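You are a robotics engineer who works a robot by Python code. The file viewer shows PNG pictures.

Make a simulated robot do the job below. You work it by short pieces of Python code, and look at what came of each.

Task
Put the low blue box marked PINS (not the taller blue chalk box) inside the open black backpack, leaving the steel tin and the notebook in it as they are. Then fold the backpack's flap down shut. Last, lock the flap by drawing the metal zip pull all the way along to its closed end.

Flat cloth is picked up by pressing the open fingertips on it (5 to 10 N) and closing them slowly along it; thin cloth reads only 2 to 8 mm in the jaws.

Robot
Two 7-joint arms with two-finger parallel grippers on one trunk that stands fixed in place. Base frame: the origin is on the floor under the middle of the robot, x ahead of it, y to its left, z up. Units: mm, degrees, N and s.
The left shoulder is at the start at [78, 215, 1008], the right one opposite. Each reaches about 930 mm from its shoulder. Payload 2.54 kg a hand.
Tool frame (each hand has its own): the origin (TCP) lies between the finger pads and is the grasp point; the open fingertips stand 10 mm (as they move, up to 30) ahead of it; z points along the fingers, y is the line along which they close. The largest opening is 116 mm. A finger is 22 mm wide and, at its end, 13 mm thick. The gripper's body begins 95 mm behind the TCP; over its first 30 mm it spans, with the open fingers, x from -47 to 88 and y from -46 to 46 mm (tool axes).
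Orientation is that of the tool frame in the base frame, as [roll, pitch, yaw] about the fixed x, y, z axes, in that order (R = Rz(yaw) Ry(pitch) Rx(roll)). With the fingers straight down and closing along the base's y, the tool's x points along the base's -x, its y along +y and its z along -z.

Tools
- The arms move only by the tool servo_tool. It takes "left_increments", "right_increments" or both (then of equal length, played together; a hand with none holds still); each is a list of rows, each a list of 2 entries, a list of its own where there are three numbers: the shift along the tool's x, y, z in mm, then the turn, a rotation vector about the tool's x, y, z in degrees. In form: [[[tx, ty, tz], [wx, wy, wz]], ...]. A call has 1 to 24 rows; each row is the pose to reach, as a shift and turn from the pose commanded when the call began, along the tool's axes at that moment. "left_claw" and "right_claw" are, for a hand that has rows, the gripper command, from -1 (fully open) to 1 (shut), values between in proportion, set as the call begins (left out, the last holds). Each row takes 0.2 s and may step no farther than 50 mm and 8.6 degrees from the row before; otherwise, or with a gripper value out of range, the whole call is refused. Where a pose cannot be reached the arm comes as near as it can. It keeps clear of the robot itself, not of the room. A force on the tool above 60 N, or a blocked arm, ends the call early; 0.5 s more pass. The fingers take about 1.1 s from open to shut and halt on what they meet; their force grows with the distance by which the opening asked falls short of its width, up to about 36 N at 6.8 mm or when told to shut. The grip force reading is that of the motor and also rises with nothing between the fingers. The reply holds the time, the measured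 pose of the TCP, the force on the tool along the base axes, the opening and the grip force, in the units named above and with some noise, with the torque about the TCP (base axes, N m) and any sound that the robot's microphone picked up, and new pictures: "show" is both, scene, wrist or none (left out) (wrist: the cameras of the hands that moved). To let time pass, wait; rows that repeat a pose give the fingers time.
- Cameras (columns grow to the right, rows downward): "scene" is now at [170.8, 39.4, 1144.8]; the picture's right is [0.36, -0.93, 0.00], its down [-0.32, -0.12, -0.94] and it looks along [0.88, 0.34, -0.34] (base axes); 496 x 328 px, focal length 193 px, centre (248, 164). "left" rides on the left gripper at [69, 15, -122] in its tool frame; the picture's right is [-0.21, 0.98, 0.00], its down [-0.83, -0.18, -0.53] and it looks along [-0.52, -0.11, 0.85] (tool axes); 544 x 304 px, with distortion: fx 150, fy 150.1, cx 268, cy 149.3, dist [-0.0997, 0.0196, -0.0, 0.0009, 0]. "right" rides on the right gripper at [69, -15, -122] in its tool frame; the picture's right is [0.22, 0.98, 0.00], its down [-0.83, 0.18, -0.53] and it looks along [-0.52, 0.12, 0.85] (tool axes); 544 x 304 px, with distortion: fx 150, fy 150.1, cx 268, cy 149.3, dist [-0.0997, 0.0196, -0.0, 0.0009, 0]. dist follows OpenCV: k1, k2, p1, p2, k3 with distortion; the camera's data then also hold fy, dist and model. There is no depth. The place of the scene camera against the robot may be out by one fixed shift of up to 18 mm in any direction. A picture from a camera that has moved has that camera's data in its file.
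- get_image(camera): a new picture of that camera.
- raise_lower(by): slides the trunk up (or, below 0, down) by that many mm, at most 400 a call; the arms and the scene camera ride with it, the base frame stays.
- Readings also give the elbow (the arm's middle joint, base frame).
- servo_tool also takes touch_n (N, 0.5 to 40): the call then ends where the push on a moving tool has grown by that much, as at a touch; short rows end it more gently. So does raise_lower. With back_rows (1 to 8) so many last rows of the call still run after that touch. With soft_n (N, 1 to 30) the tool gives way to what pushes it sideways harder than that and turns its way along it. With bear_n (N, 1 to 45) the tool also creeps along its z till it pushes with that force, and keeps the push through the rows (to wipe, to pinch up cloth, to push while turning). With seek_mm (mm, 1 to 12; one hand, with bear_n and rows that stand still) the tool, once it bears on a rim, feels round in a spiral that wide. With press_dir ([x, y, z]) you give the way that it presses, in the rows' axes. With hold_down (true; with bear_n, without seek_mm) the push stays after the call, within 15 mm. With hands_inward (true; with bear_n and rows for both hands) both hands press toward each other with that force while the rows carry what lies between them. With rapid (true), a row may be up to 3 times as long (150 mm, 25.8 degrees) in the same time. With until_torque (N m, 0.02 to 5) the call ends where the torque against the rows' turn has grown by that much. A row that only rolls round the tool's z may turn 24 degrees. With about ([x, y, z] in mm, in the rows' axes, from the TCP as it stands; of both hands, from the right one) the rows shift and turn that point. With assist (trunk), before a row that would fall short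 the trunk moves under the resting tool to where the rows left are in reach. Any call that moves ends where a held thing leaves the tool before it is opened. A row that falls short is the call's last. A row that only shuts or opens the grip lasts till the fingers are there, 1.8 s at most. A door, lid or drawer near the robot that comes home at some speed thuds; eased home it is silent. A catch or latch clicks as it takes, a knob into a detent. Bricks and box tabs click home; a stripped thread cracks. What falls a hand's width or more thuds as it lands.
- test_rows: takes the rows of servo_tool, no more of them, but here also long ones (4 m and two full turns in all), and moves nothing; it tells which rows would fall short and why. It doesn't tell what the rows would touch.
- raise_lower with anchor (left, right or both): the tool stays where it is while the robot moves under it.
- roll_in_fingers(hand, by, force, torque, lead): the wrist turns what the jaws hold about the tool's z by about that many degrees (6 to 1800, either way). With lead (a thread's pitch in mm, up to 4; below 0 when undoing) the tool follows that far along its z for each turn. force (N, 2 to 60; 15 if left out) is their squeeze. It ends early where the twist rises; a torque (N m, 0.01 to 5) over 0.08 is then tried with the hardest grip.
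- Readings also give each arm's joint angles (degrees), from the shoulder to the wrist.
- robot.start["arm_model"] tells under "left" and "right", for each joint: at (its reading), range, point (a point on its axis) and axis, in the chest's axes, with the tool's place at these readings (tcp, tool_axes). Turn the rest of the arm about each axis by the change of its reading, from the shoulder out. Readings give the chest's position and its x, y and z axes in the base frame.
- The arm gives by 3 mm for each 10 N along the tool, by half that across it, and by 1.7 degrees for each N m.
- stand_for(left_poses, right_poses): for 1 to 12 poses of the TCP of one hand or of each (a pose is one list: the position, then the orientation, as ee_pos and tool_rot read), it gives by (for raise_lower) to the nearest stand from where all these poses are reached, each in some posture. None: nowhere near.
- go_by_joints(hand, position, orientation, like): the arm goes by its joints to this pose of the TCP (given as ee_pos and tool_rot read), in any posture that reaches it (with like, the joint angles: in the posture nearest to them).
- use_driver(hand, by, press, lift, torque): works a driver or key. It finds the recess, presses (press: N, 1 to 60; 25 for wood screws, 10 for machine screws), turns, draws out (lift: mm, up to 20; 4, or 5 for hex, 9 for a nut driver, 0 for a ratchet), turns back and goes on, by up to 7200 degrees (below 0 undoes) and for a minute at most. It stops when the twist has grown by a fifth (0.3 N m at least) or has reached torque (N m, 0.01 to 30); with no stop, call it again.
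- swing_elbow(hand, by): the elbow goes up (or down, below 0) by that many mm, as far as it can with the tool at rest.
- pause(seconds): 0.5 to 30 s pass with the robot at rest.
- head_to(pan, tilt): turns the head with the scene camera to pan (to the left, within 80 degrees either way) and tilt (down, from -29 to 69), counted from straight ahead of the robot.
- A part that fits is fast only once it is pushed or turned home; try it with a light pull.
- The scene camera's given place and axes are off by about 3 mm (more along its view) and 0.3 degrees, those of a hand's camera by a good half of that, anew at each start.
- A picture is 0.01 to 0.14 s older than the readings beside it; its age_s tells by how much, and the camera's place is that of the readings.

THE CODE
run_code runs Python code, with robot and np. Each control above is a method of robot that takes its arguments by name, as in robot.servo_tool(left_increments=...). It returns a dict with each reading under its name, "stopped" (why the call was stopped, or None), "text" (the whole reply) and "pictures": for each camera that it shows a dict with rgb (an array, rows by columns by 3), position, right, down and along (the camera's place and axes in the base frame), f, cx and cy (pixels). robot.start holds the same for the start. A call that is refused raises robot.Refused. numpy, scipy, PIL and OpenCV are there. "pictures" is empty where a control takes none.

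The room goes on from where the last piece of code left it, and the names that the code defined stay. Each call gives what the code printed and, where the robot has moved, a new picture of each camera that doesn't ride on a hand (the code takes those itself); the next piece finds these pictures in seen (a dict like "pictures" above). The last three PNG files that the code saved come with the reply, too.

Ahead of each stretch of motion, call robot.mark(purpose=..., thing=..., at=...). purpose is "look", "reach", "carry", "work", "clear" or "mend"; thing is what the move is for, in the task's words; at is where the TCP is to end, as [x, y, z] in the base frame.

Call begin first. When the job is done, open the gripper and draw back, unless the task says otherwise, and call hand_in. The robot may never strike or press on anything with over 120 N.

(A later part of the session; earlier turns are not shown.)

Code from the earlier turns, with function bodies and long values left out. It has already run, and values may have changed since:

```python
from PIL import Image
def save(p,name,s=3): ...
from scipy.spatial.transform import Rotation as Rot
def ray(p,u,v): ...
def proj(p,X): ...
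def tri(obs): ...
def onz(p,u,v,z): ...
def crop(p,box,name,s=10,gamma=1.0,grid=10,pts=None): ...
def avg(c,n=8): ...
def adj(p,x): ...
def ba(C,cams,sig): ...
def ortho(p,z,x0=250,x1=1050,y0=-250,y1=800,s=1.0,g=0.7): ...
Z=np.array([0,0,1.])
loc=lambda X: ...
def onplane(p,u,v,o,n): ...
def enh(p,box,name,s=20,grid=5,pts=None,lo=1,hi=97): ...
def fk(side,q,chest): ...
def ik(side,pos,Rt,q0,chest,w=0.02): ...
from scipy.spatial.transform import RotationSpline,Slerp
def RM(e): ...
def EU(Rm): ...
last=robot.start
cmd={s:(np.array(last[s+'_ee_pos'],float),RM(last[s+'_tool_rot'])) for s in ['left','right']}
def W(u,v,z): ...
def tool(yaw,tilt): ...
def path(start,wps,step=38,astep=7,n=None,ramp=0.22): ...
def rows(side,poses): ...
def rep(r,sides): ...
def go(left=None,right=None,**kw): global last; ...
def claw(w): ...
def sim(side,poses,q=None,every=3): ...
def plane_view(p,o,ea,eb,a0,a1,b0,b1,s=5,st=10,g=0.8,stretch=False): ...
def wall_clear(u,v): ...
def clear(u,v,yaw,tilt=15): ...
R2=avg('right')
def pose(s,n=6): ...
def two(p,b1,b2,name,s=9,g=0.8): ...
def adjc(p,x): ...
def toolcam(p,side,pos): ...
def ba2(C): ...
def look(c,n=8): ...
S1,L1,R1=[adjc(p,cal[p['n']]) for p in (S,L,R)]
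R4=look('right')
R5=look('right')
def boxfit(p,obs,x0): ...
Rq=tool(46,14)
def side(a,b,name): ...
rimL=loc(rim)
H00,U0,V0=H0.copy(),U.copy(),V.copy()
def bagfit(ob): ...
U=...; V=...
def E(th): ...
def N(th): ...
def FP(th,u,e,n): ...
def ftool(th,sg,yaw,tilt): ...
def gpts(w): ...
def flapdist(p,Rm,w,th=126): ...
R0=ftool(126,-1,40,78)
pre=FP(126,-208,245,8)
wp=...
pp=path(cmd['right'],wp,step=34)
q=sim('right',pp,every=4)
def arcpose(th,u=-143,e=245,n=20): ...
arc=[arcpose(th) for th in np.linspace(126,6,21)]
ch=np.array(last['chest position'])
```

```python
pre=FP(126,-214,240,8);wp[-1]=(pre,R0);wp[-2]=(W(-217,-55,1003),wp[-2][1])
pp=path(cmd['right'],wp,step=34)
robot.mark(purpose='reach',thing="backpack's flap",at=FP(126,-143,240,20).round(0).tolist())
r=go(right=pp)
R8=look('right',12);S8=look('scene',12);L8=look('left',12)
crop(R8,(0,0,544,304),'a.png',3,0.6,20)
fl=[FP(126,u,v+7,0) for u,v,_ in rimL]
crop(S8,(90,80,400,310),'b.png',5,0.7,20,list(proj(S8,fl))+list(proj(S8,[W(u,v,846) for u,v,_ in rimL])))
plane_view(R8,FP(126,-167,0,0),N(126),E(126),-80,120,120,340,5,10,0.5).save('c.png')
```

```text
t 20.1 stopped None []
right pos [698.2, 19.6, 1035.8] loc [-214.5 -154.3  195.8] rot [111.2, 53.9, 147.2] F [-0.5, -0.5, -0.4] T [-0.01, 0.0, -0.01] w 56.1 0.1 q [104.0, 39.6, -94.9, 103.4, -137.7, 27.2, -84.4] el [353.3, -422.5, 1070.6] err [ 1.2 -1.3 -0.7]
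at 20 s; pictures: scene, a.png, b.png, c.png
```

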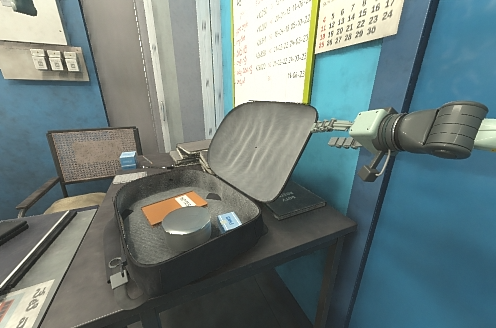

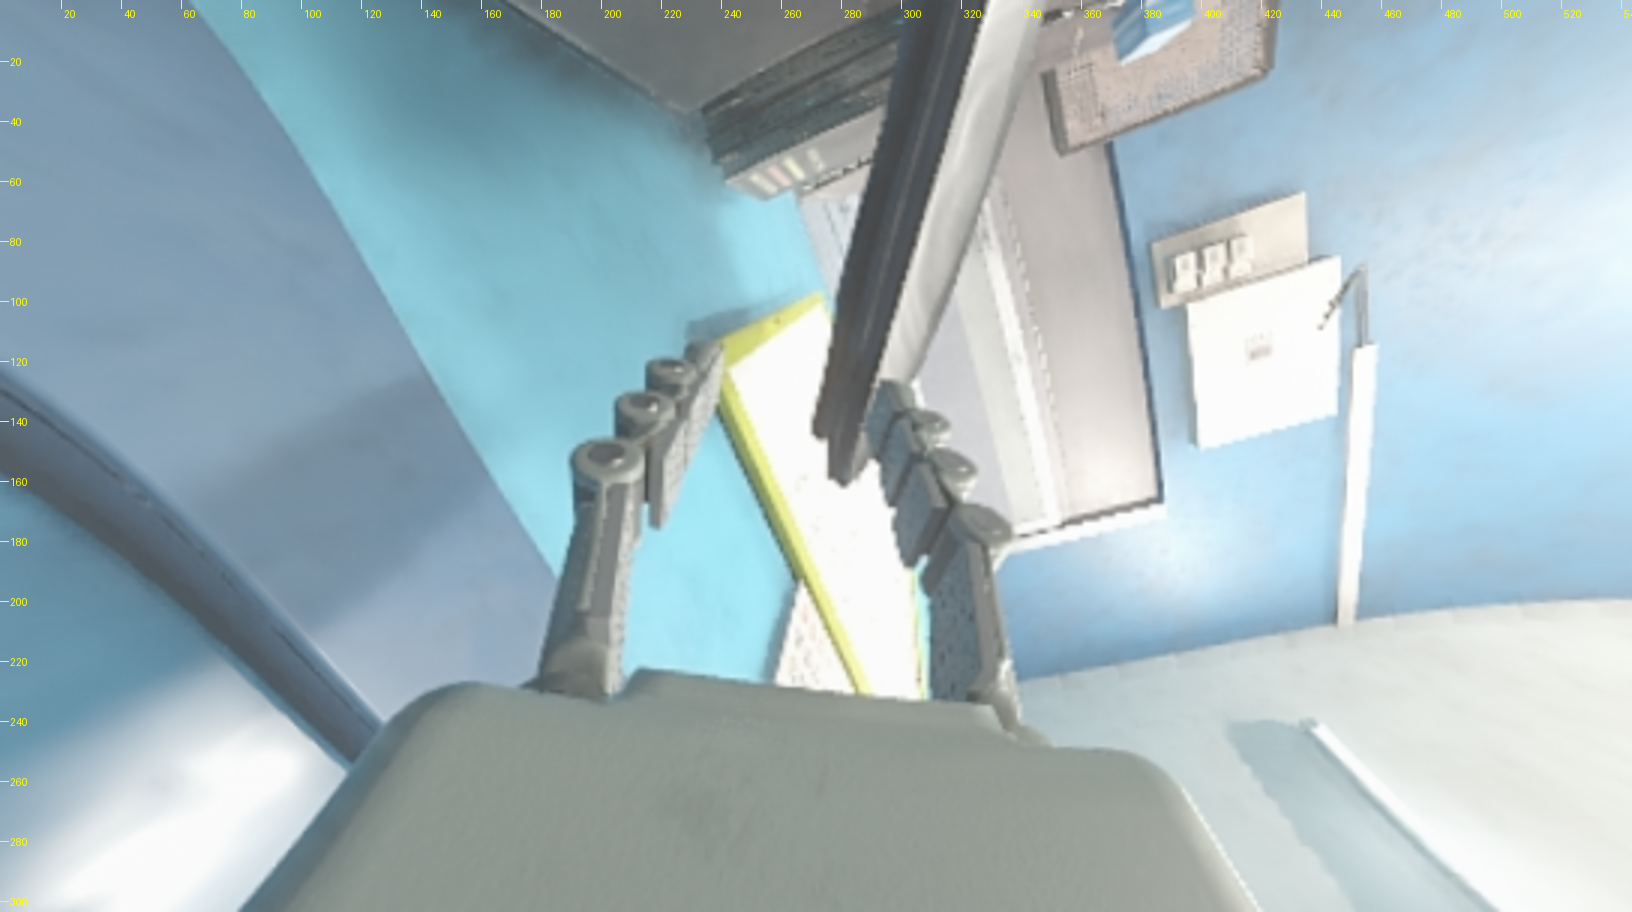

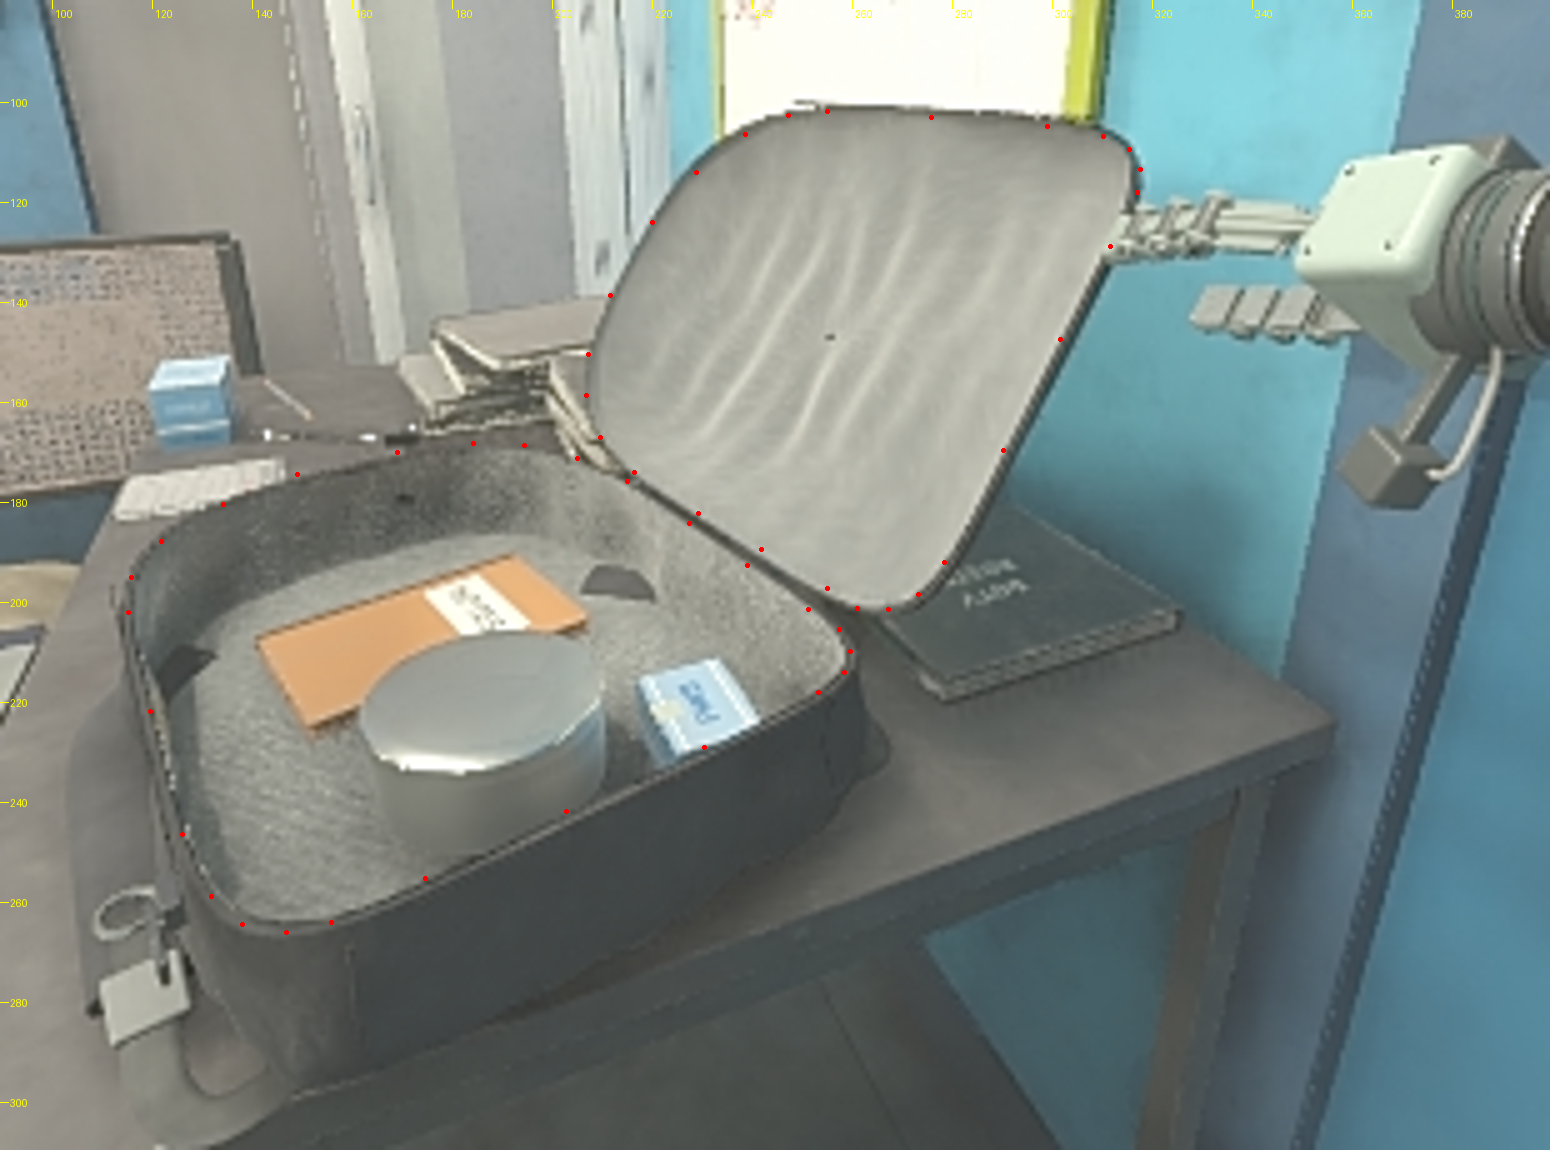

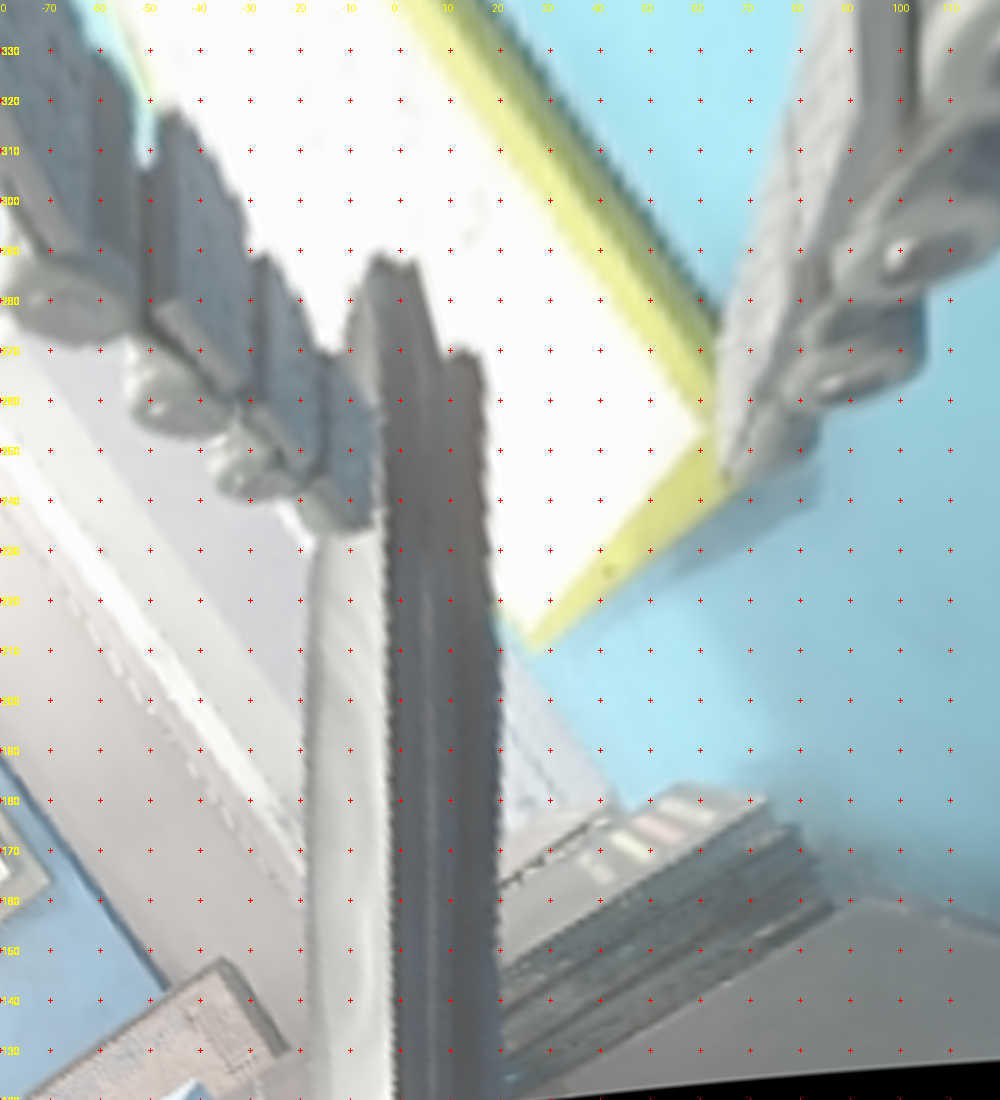

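```python
cmd['right']=(np.array(last['right_ee_pos'])-[.4,-.4,-.3],cmd['right'][1])
def arcpose(th,e=240):
    k=np.clip((126-th)/118,0,1);return FP(th,-140-3*k,e,10),ftool(126-k*114,-1,40+k*19,78-14*k*k)
ins=path(cmd['right'],[(FP(126,-176,240,5),R0),arcpose(126)],n=5)
r=go(right=ins)
robot.mark(purpose='work',thing="backpack's flap",at=arcpose(8)[0].round(0).tolist())
if np.linalg.norm(r['right_force'])<2.5:
    r=go(right=[arcpose(t) for t in (124,121,117,112,107,102,98,96)])
R9=look('right');S9=look('scene')
crop(R9,(0,0,544,304),'a.png',3,0.6,20)
def over(Sx,th,name='b.png'):
    crop(Sx,(80,60,400,320),name,5,0.7,20,list(proj(Sx,[FP(th,u,v+7,0) for u,v,_ in rimL]))+list(proj(Sx,[W(u,v,846) for u,v,_ in rimL])))
over(S9,100)
```

```text
t 21.6 stopped None []
right pos [734.9, 83.3, 1035.8] loc [-141.  -152.1  195.8] rot [111.1, 54.0, 147.2] F [0.5, 0.0, -1.2] T [0.05, 0.0, -0.02] w 56.1 0.0 q [102.6, 27.6, -94.7, 91.4, -138.8, 26.7, -83.5] el [391.5, -357.3, 1075.7] err [-2.3  0.2  0.5]
t 23.7 stopped None []
right pos [639.4, 143.6, 1084.5] loc [-139.7  -39.2  244.5] rot [162.3, 76.4, -153.3] F [-0.2, 0.4, -0.5] T [0.02, 0.03, -0.01] w 56.1 1.2 q [118.4, 24.2, -102.2, 102.4, -137.4, 29.9, -98.4] el [367.9, -341.3, 1159.4] err [-0.2  1.3 -0.1]
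at 24 s; pictures: scene, a.png, b.png
```

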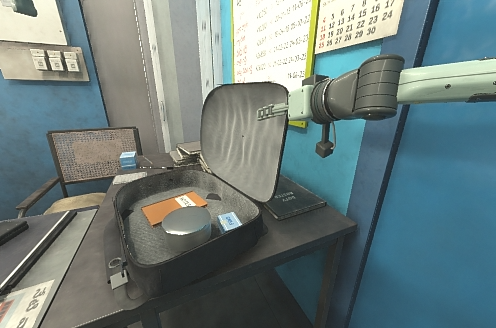

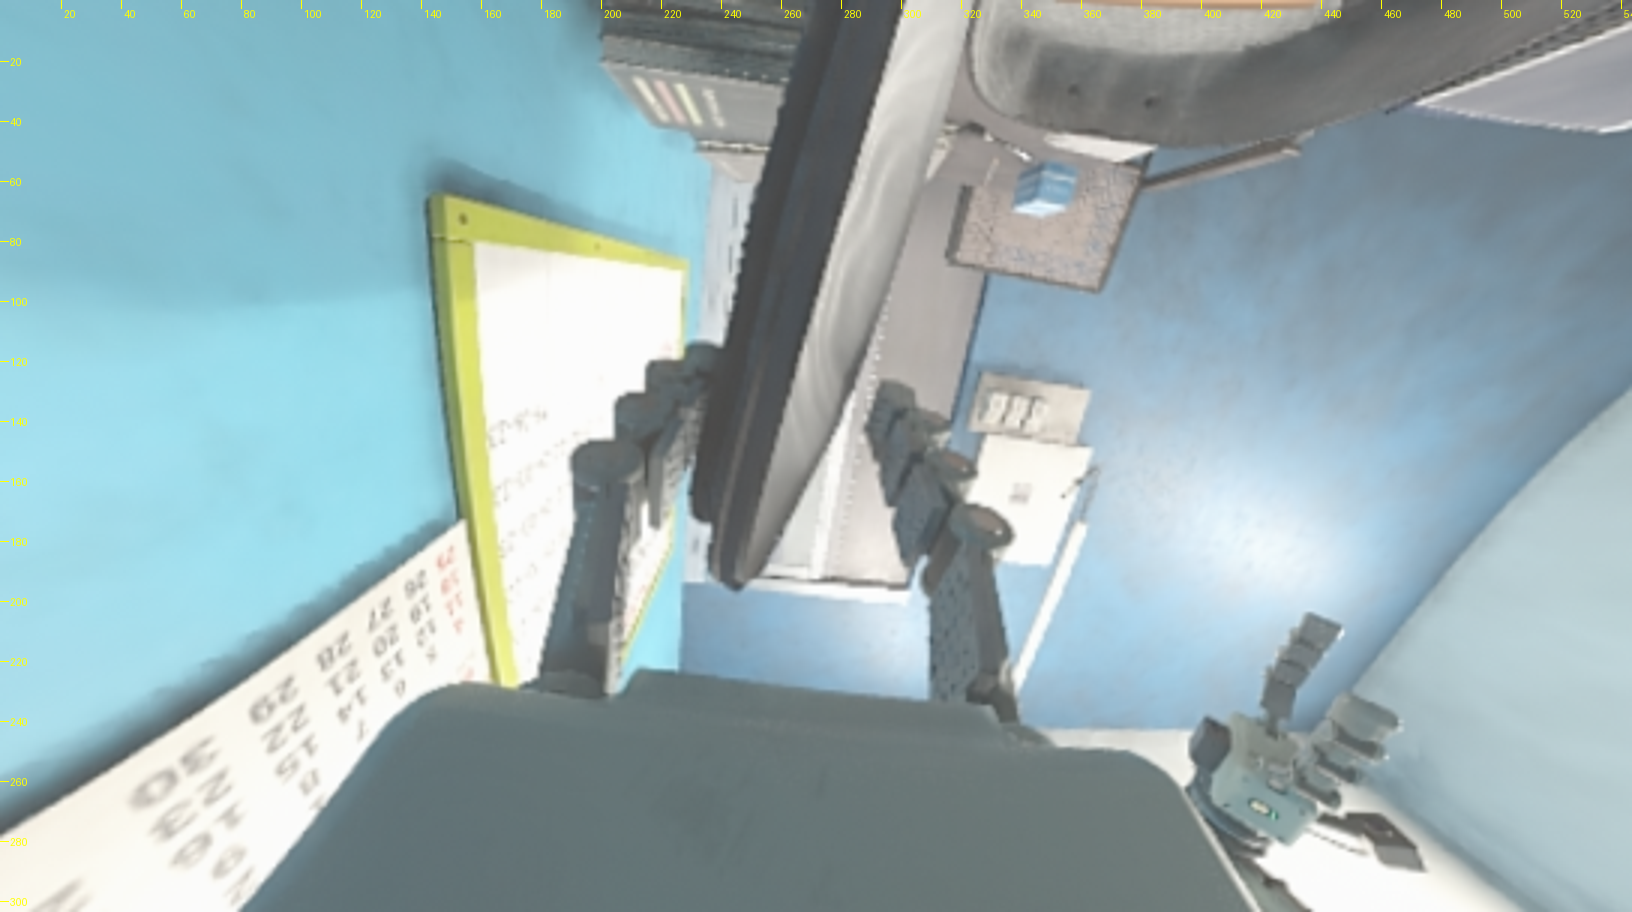

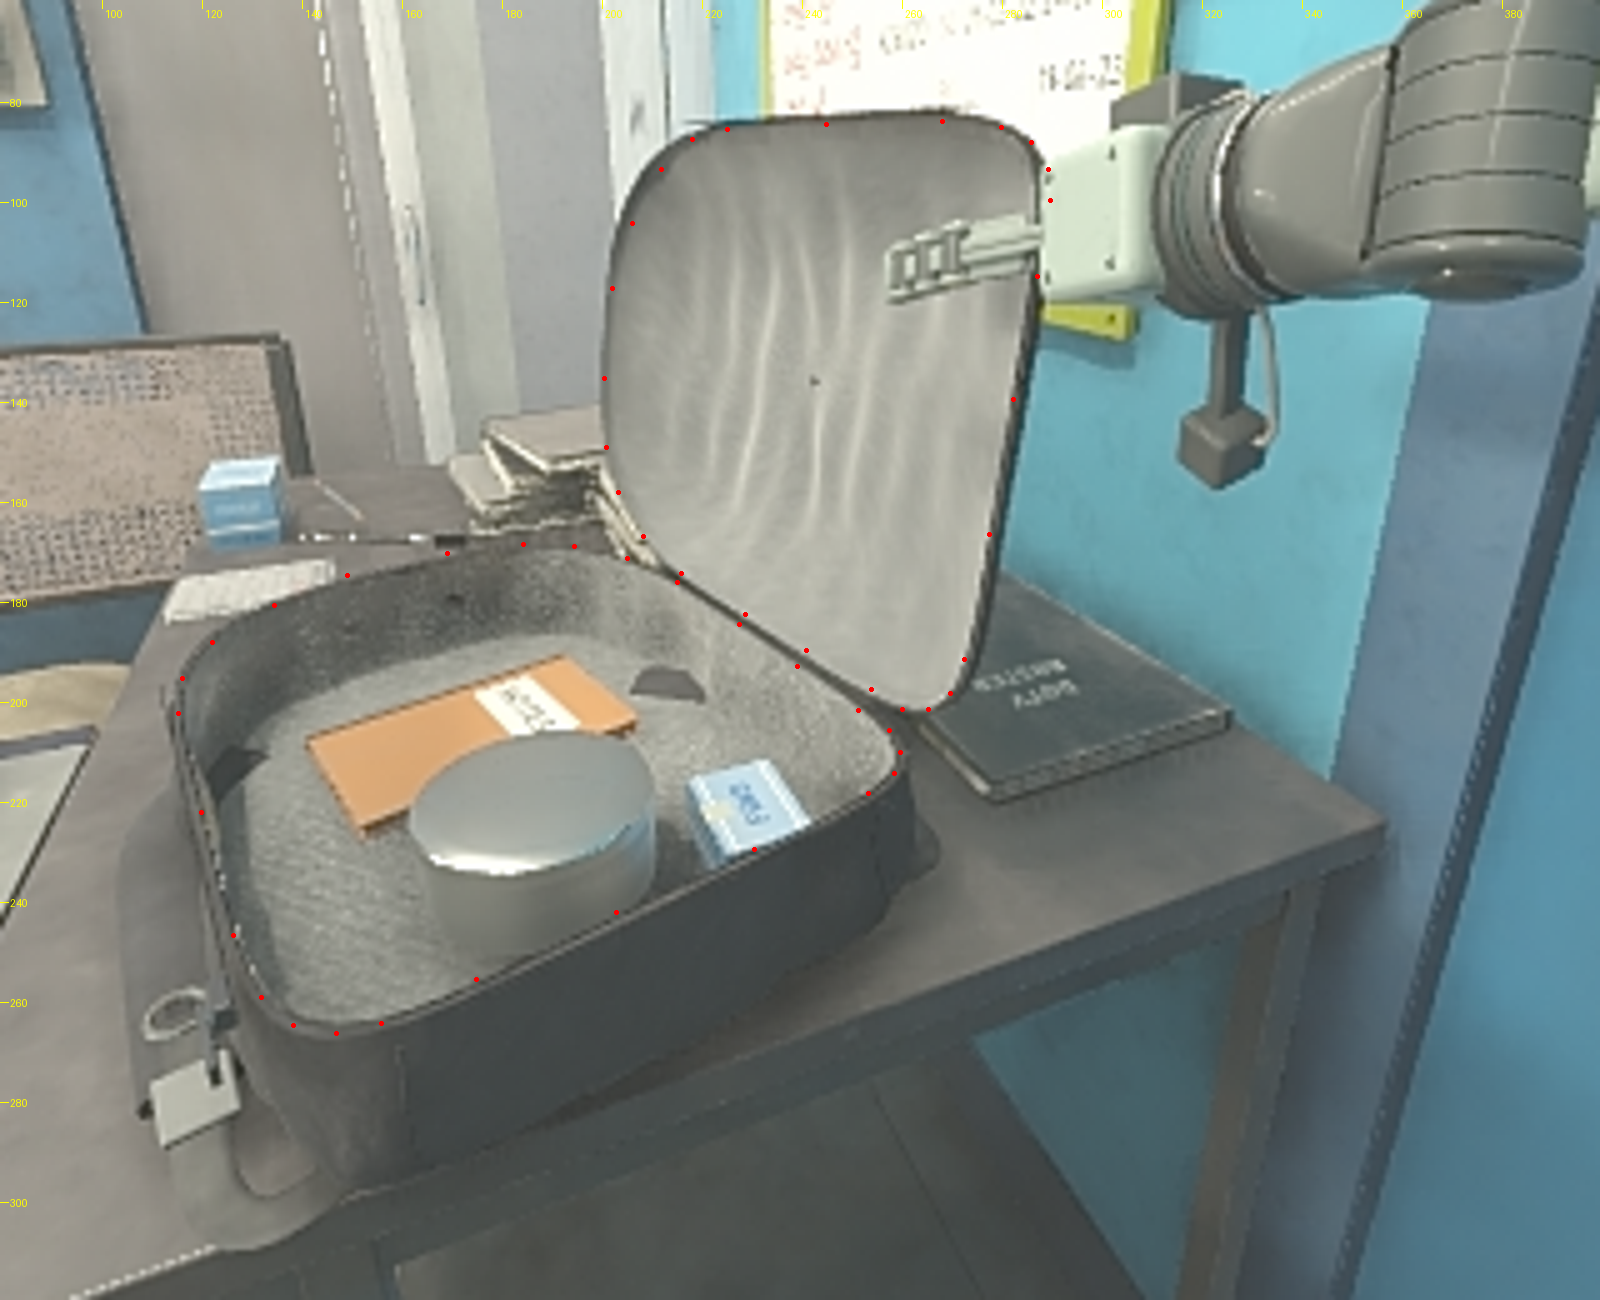

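```python
ths=[94,90,85,79,73,66,59,52,45,38,32,26,21,17,14,13]
pp=[arcpose(t) for t in ths]
print(robot.test_rows(right_increments=rows('right',pp))['text'])
r=go(right=pp,right_claw=claw(66))
R9=look('right');S9=look('scene');L9=look('left')
crop(R9,(0,0,544,304),'a.png',3,0.6,20);over(S9,9);crop(L9,(165,55,365,205),'c.png',6,0.7,10)
```

```text
every row is in reach
t 27.3 stopped None []
right pos [410.5, 281.1, 913.6] loc [-142.7  227.8   73.6] rot [-116.0, 16.8, -39.7] F [-1.4, 1.3, -2.1] T [0.03, -0.01, -0.06] w 66.2 0.2 q [128.9, -5.3, -114.7, 119.1, -157.9, 41.9, -129.2] el [353.1, -163.2, 1218.7] err [-0.9  0.8  2.9]
at 27 s; pictures: scene, a.png, b.png, c.png
```

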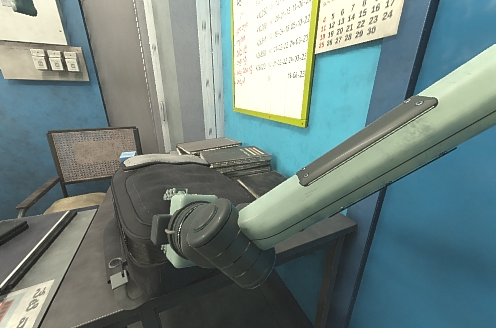

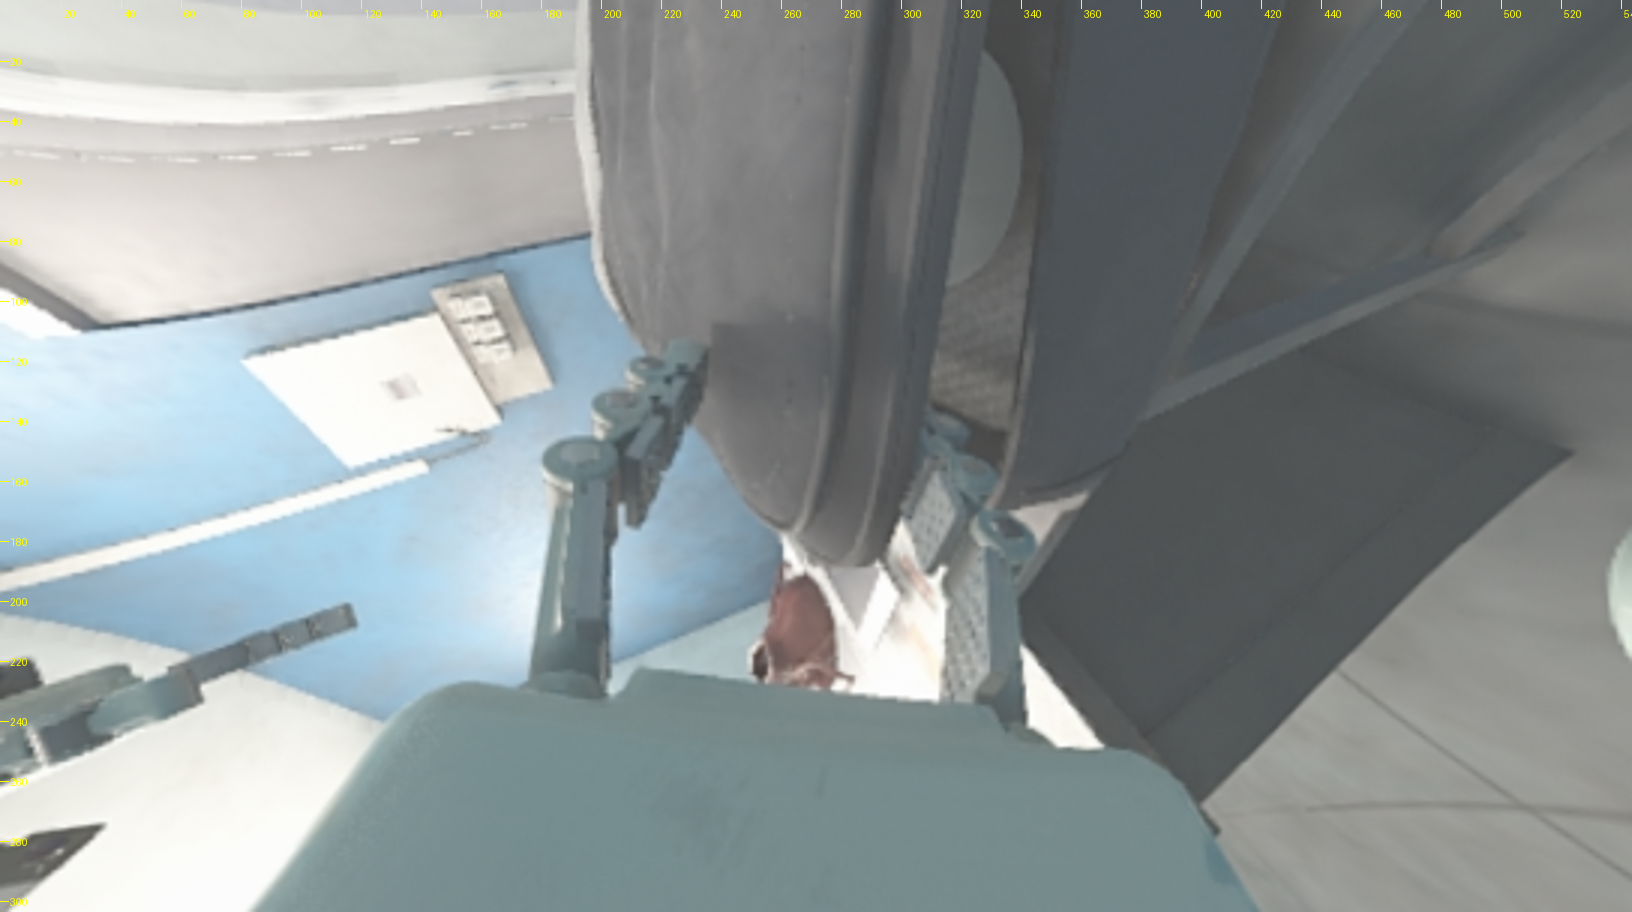

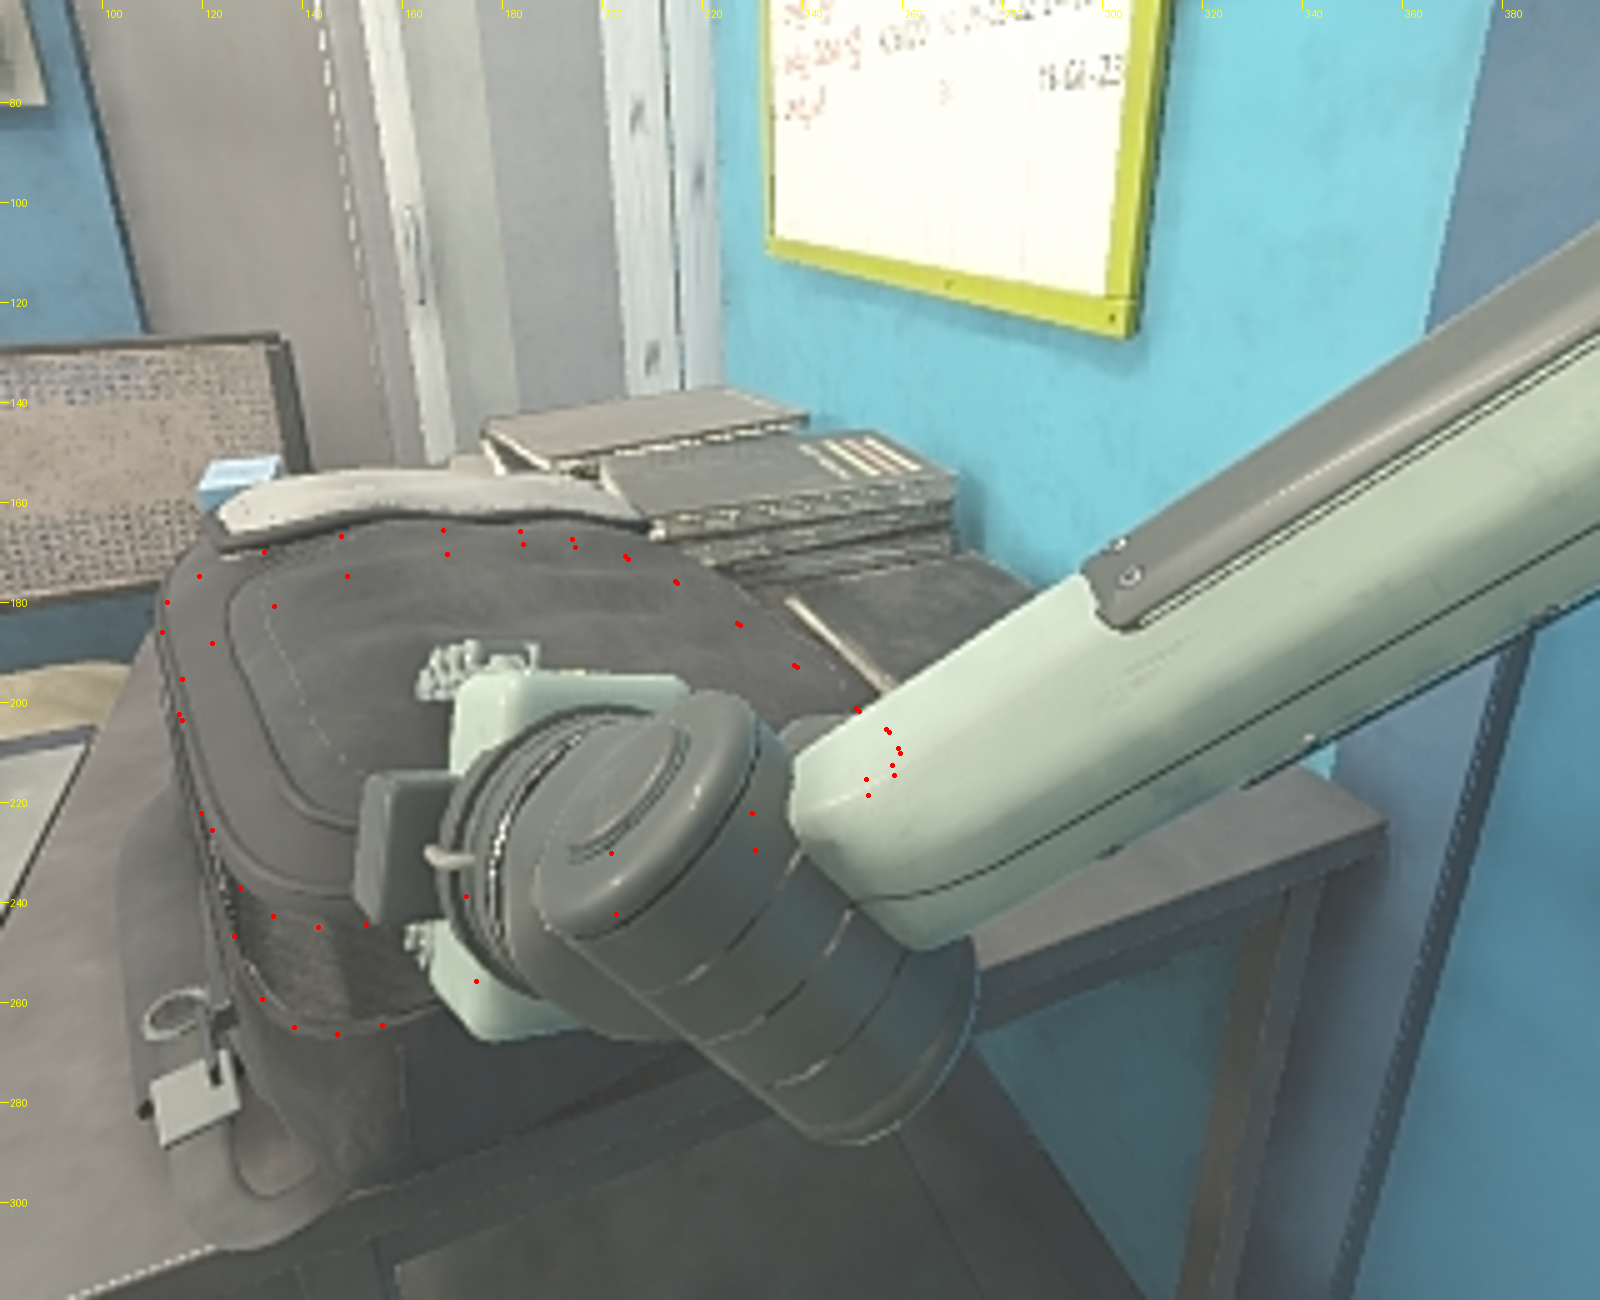

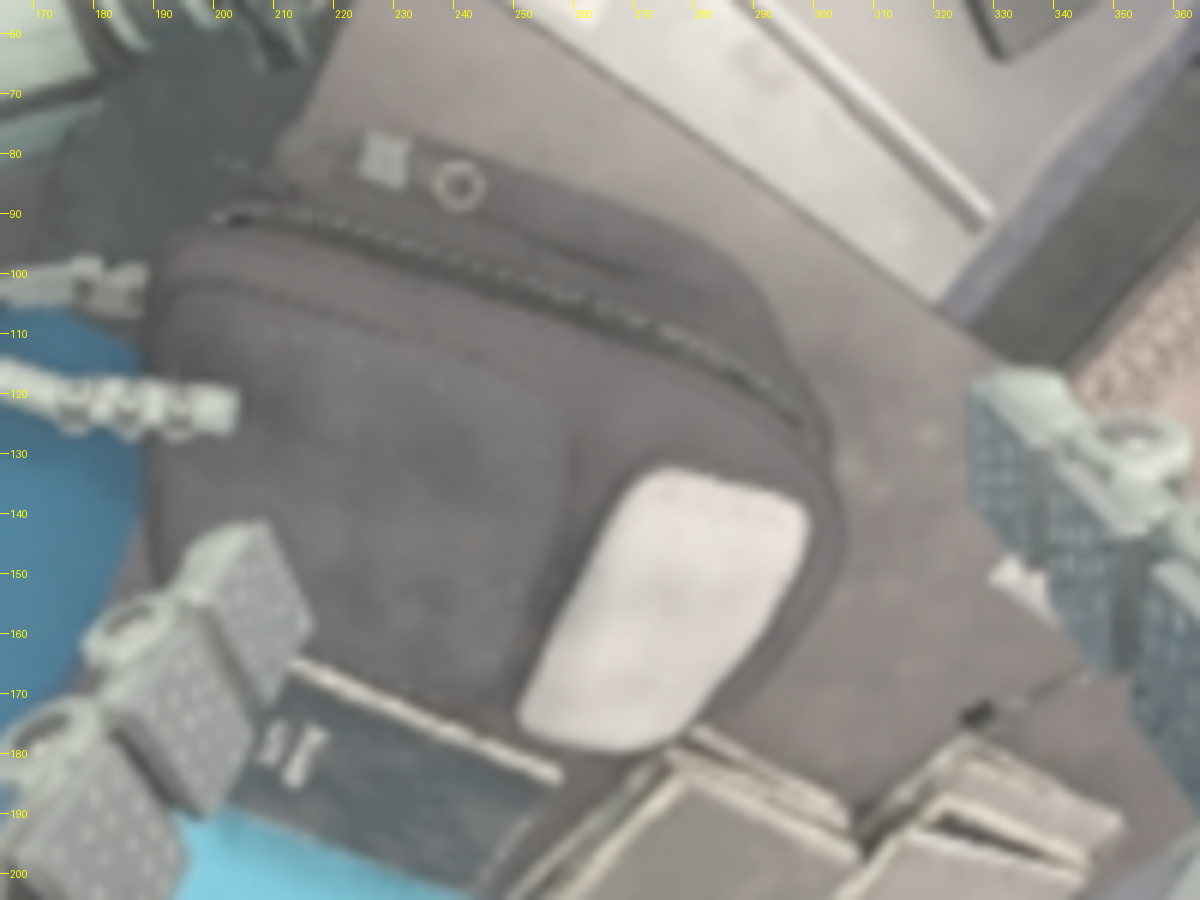

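```python
a=plane_view(R4,H00+319*V0,U0,Z,-190,-70,-25,35,10,10,0.6);b=plane_view(R5,H00+310*V0,U0,Z,-190,-70,-25,35,10,10,0.6)
im=Image.new('RGB',(a.width,a.height*2));im.paste(a,(0,0));im.paste(b,(0,a.height));im.save('a.png')
S9=look('scene',24);L9=look('left',24)
enh(S9,(105,245,140,285),'b.png',24,5,hi=80)
enh(L9,(192,72,228,100),'c.png',30,5,hi=90)
```

```text
at 27 s; pictures: a.png, b.png, c.png
```

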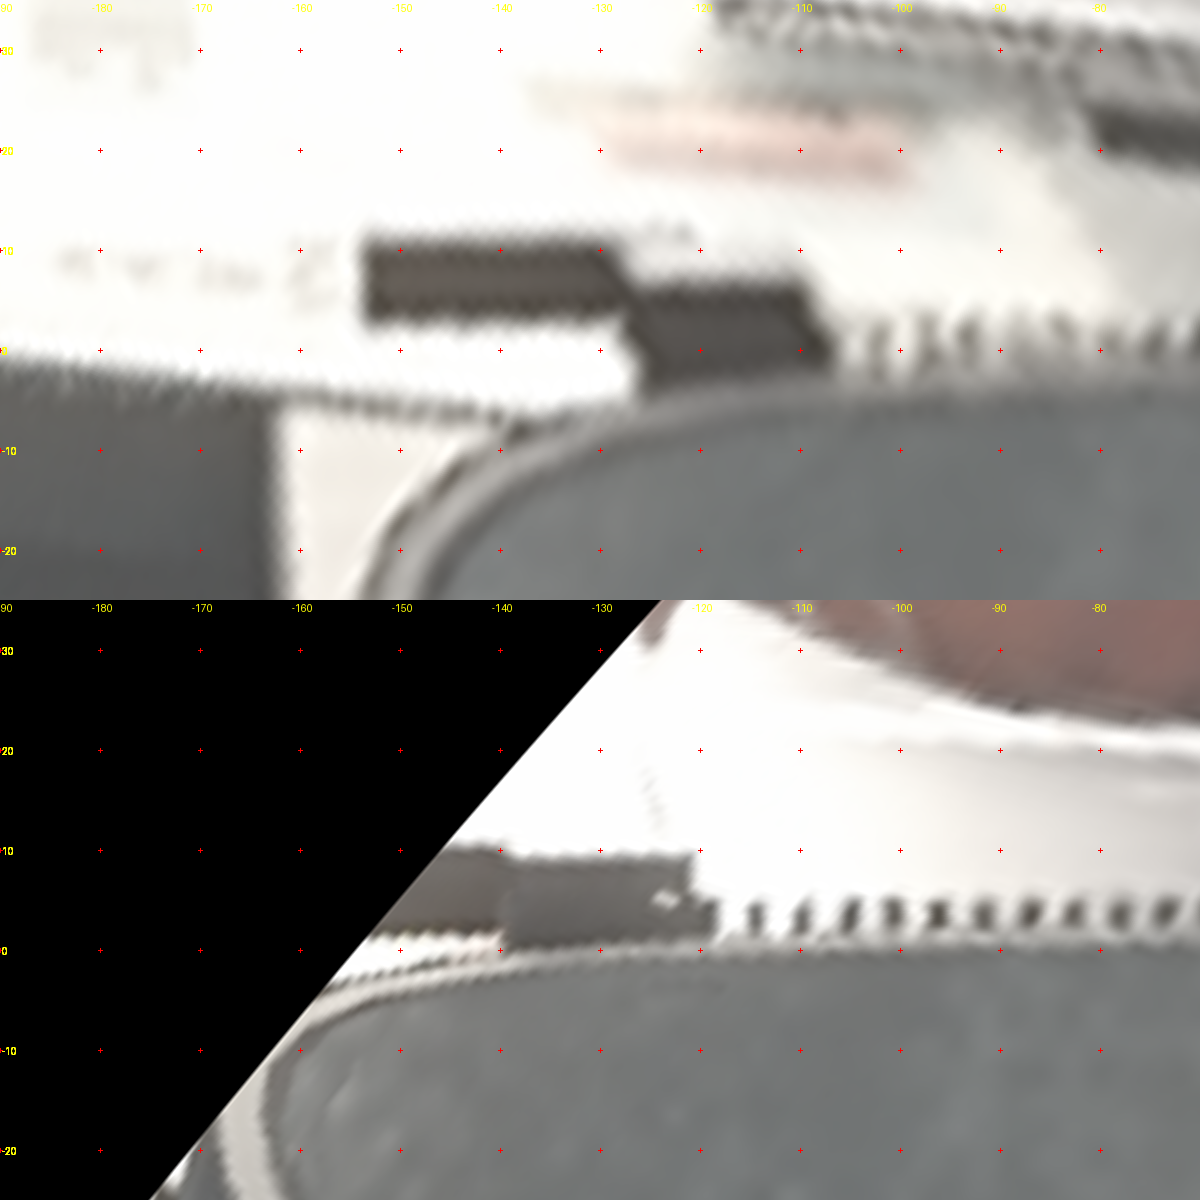

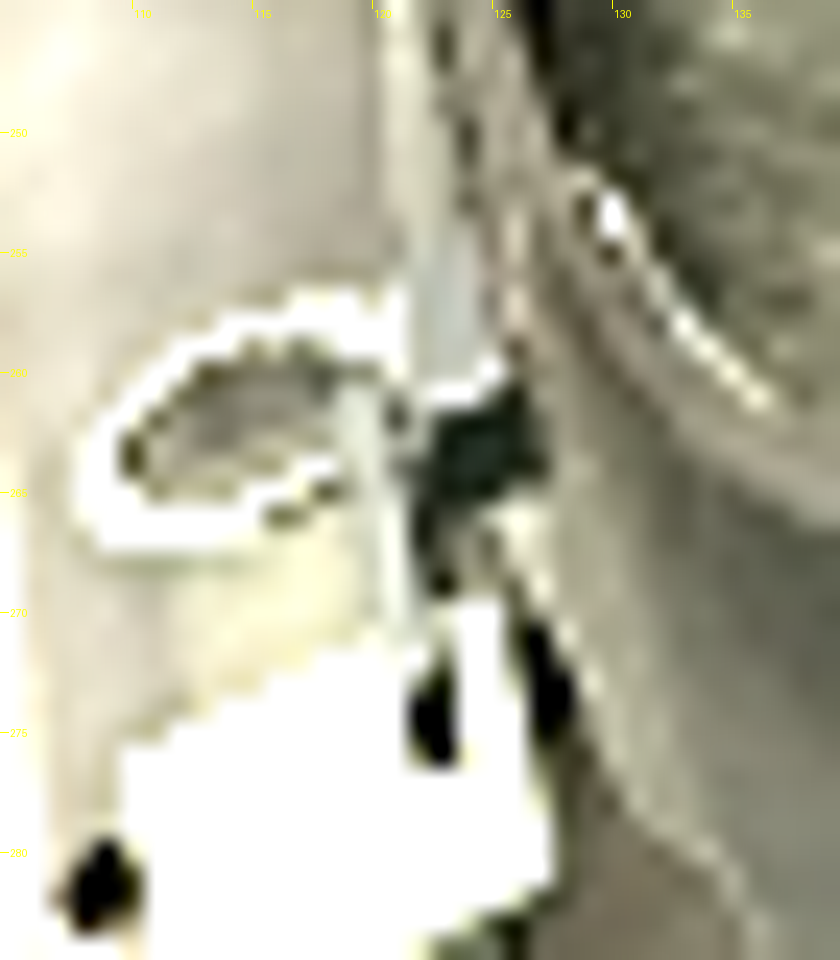

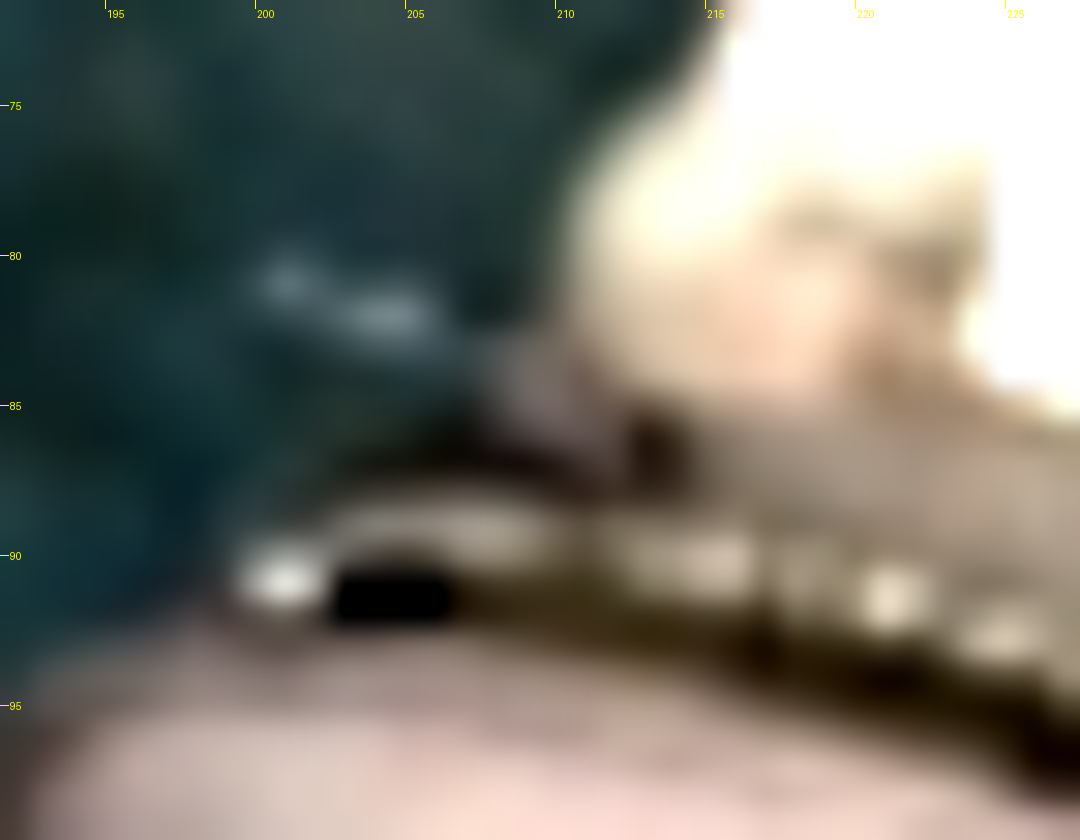

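```python
Re=cmd['right'][1];cmd['right']=(np.array(last['right_ee_pos'])-[0,0,.6],Re)
Re2=ftool(6,-1,59,64);sl=Slerp([0,1],Rot.from_matrix([Re,Re2]))
uz=[(-145,911),(-150,907),(-156,904.5),(-162,903),(-168,902),(-174,901),(-180,901),(-186,902),(-190,904)]
pp=[(W(u,228,z),sl(min(1,(i+1)/4)).as_matrix()) for i,(u,z) in enumerate(uz)]
print(robot.test_rows(right_increments=rows('right',pp))['text'])
r=go(right=pp);print(r['text'][-400:])
R10=look('right');S10=look('scene',16);L10=look('left',16)
crop(R10,(0,0,544,304),'a.png',3,0.6,20);over(S10,0);crop(L10,(165,0,385,205),'c.png',6,0.7,10)
```

```text
every row is in reach
t 29.4 stopped None ['heard: thud']
right pos [385.8, 241.3, 904.3] loc [-189.5  228.    64.3] rot [-116.2, 6.4, -33.9] F [-0.1, 0.0, 0.4] T [0.0, -0.01, -0.02] w 66.2 0.1 q [130.8, -1.4, -115.8, 127.9, -160.4, 44.3, -138.1] el [348.1, -190.2, 1231.8] err [0.3 0.4 0.3]
_width: 66.2
right_grip_force: 0.1
right_joint angles: [130.8, -1.4, -115.8, 127.9, -160.4, 44.3, -138.1]
right_elbow: [348.1, -190.2, 1231.8]
right joints allow a turn about the tool's z of: [360.0, -40.0]
trunk travel left (down, up): [-244.0, 45.0]
chest position: [47.1, -0.4, 1007.9]
chest axes: [[1.0, 0.0, 0.0001], [0.0, 1.0, 0.0], [-0.0001, 0.0, 1.0]]
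head pan, tilt: [20.9, 19.8]
heard: thud
at 29 s; pictures: scene, a.png, b.png, c.png
```

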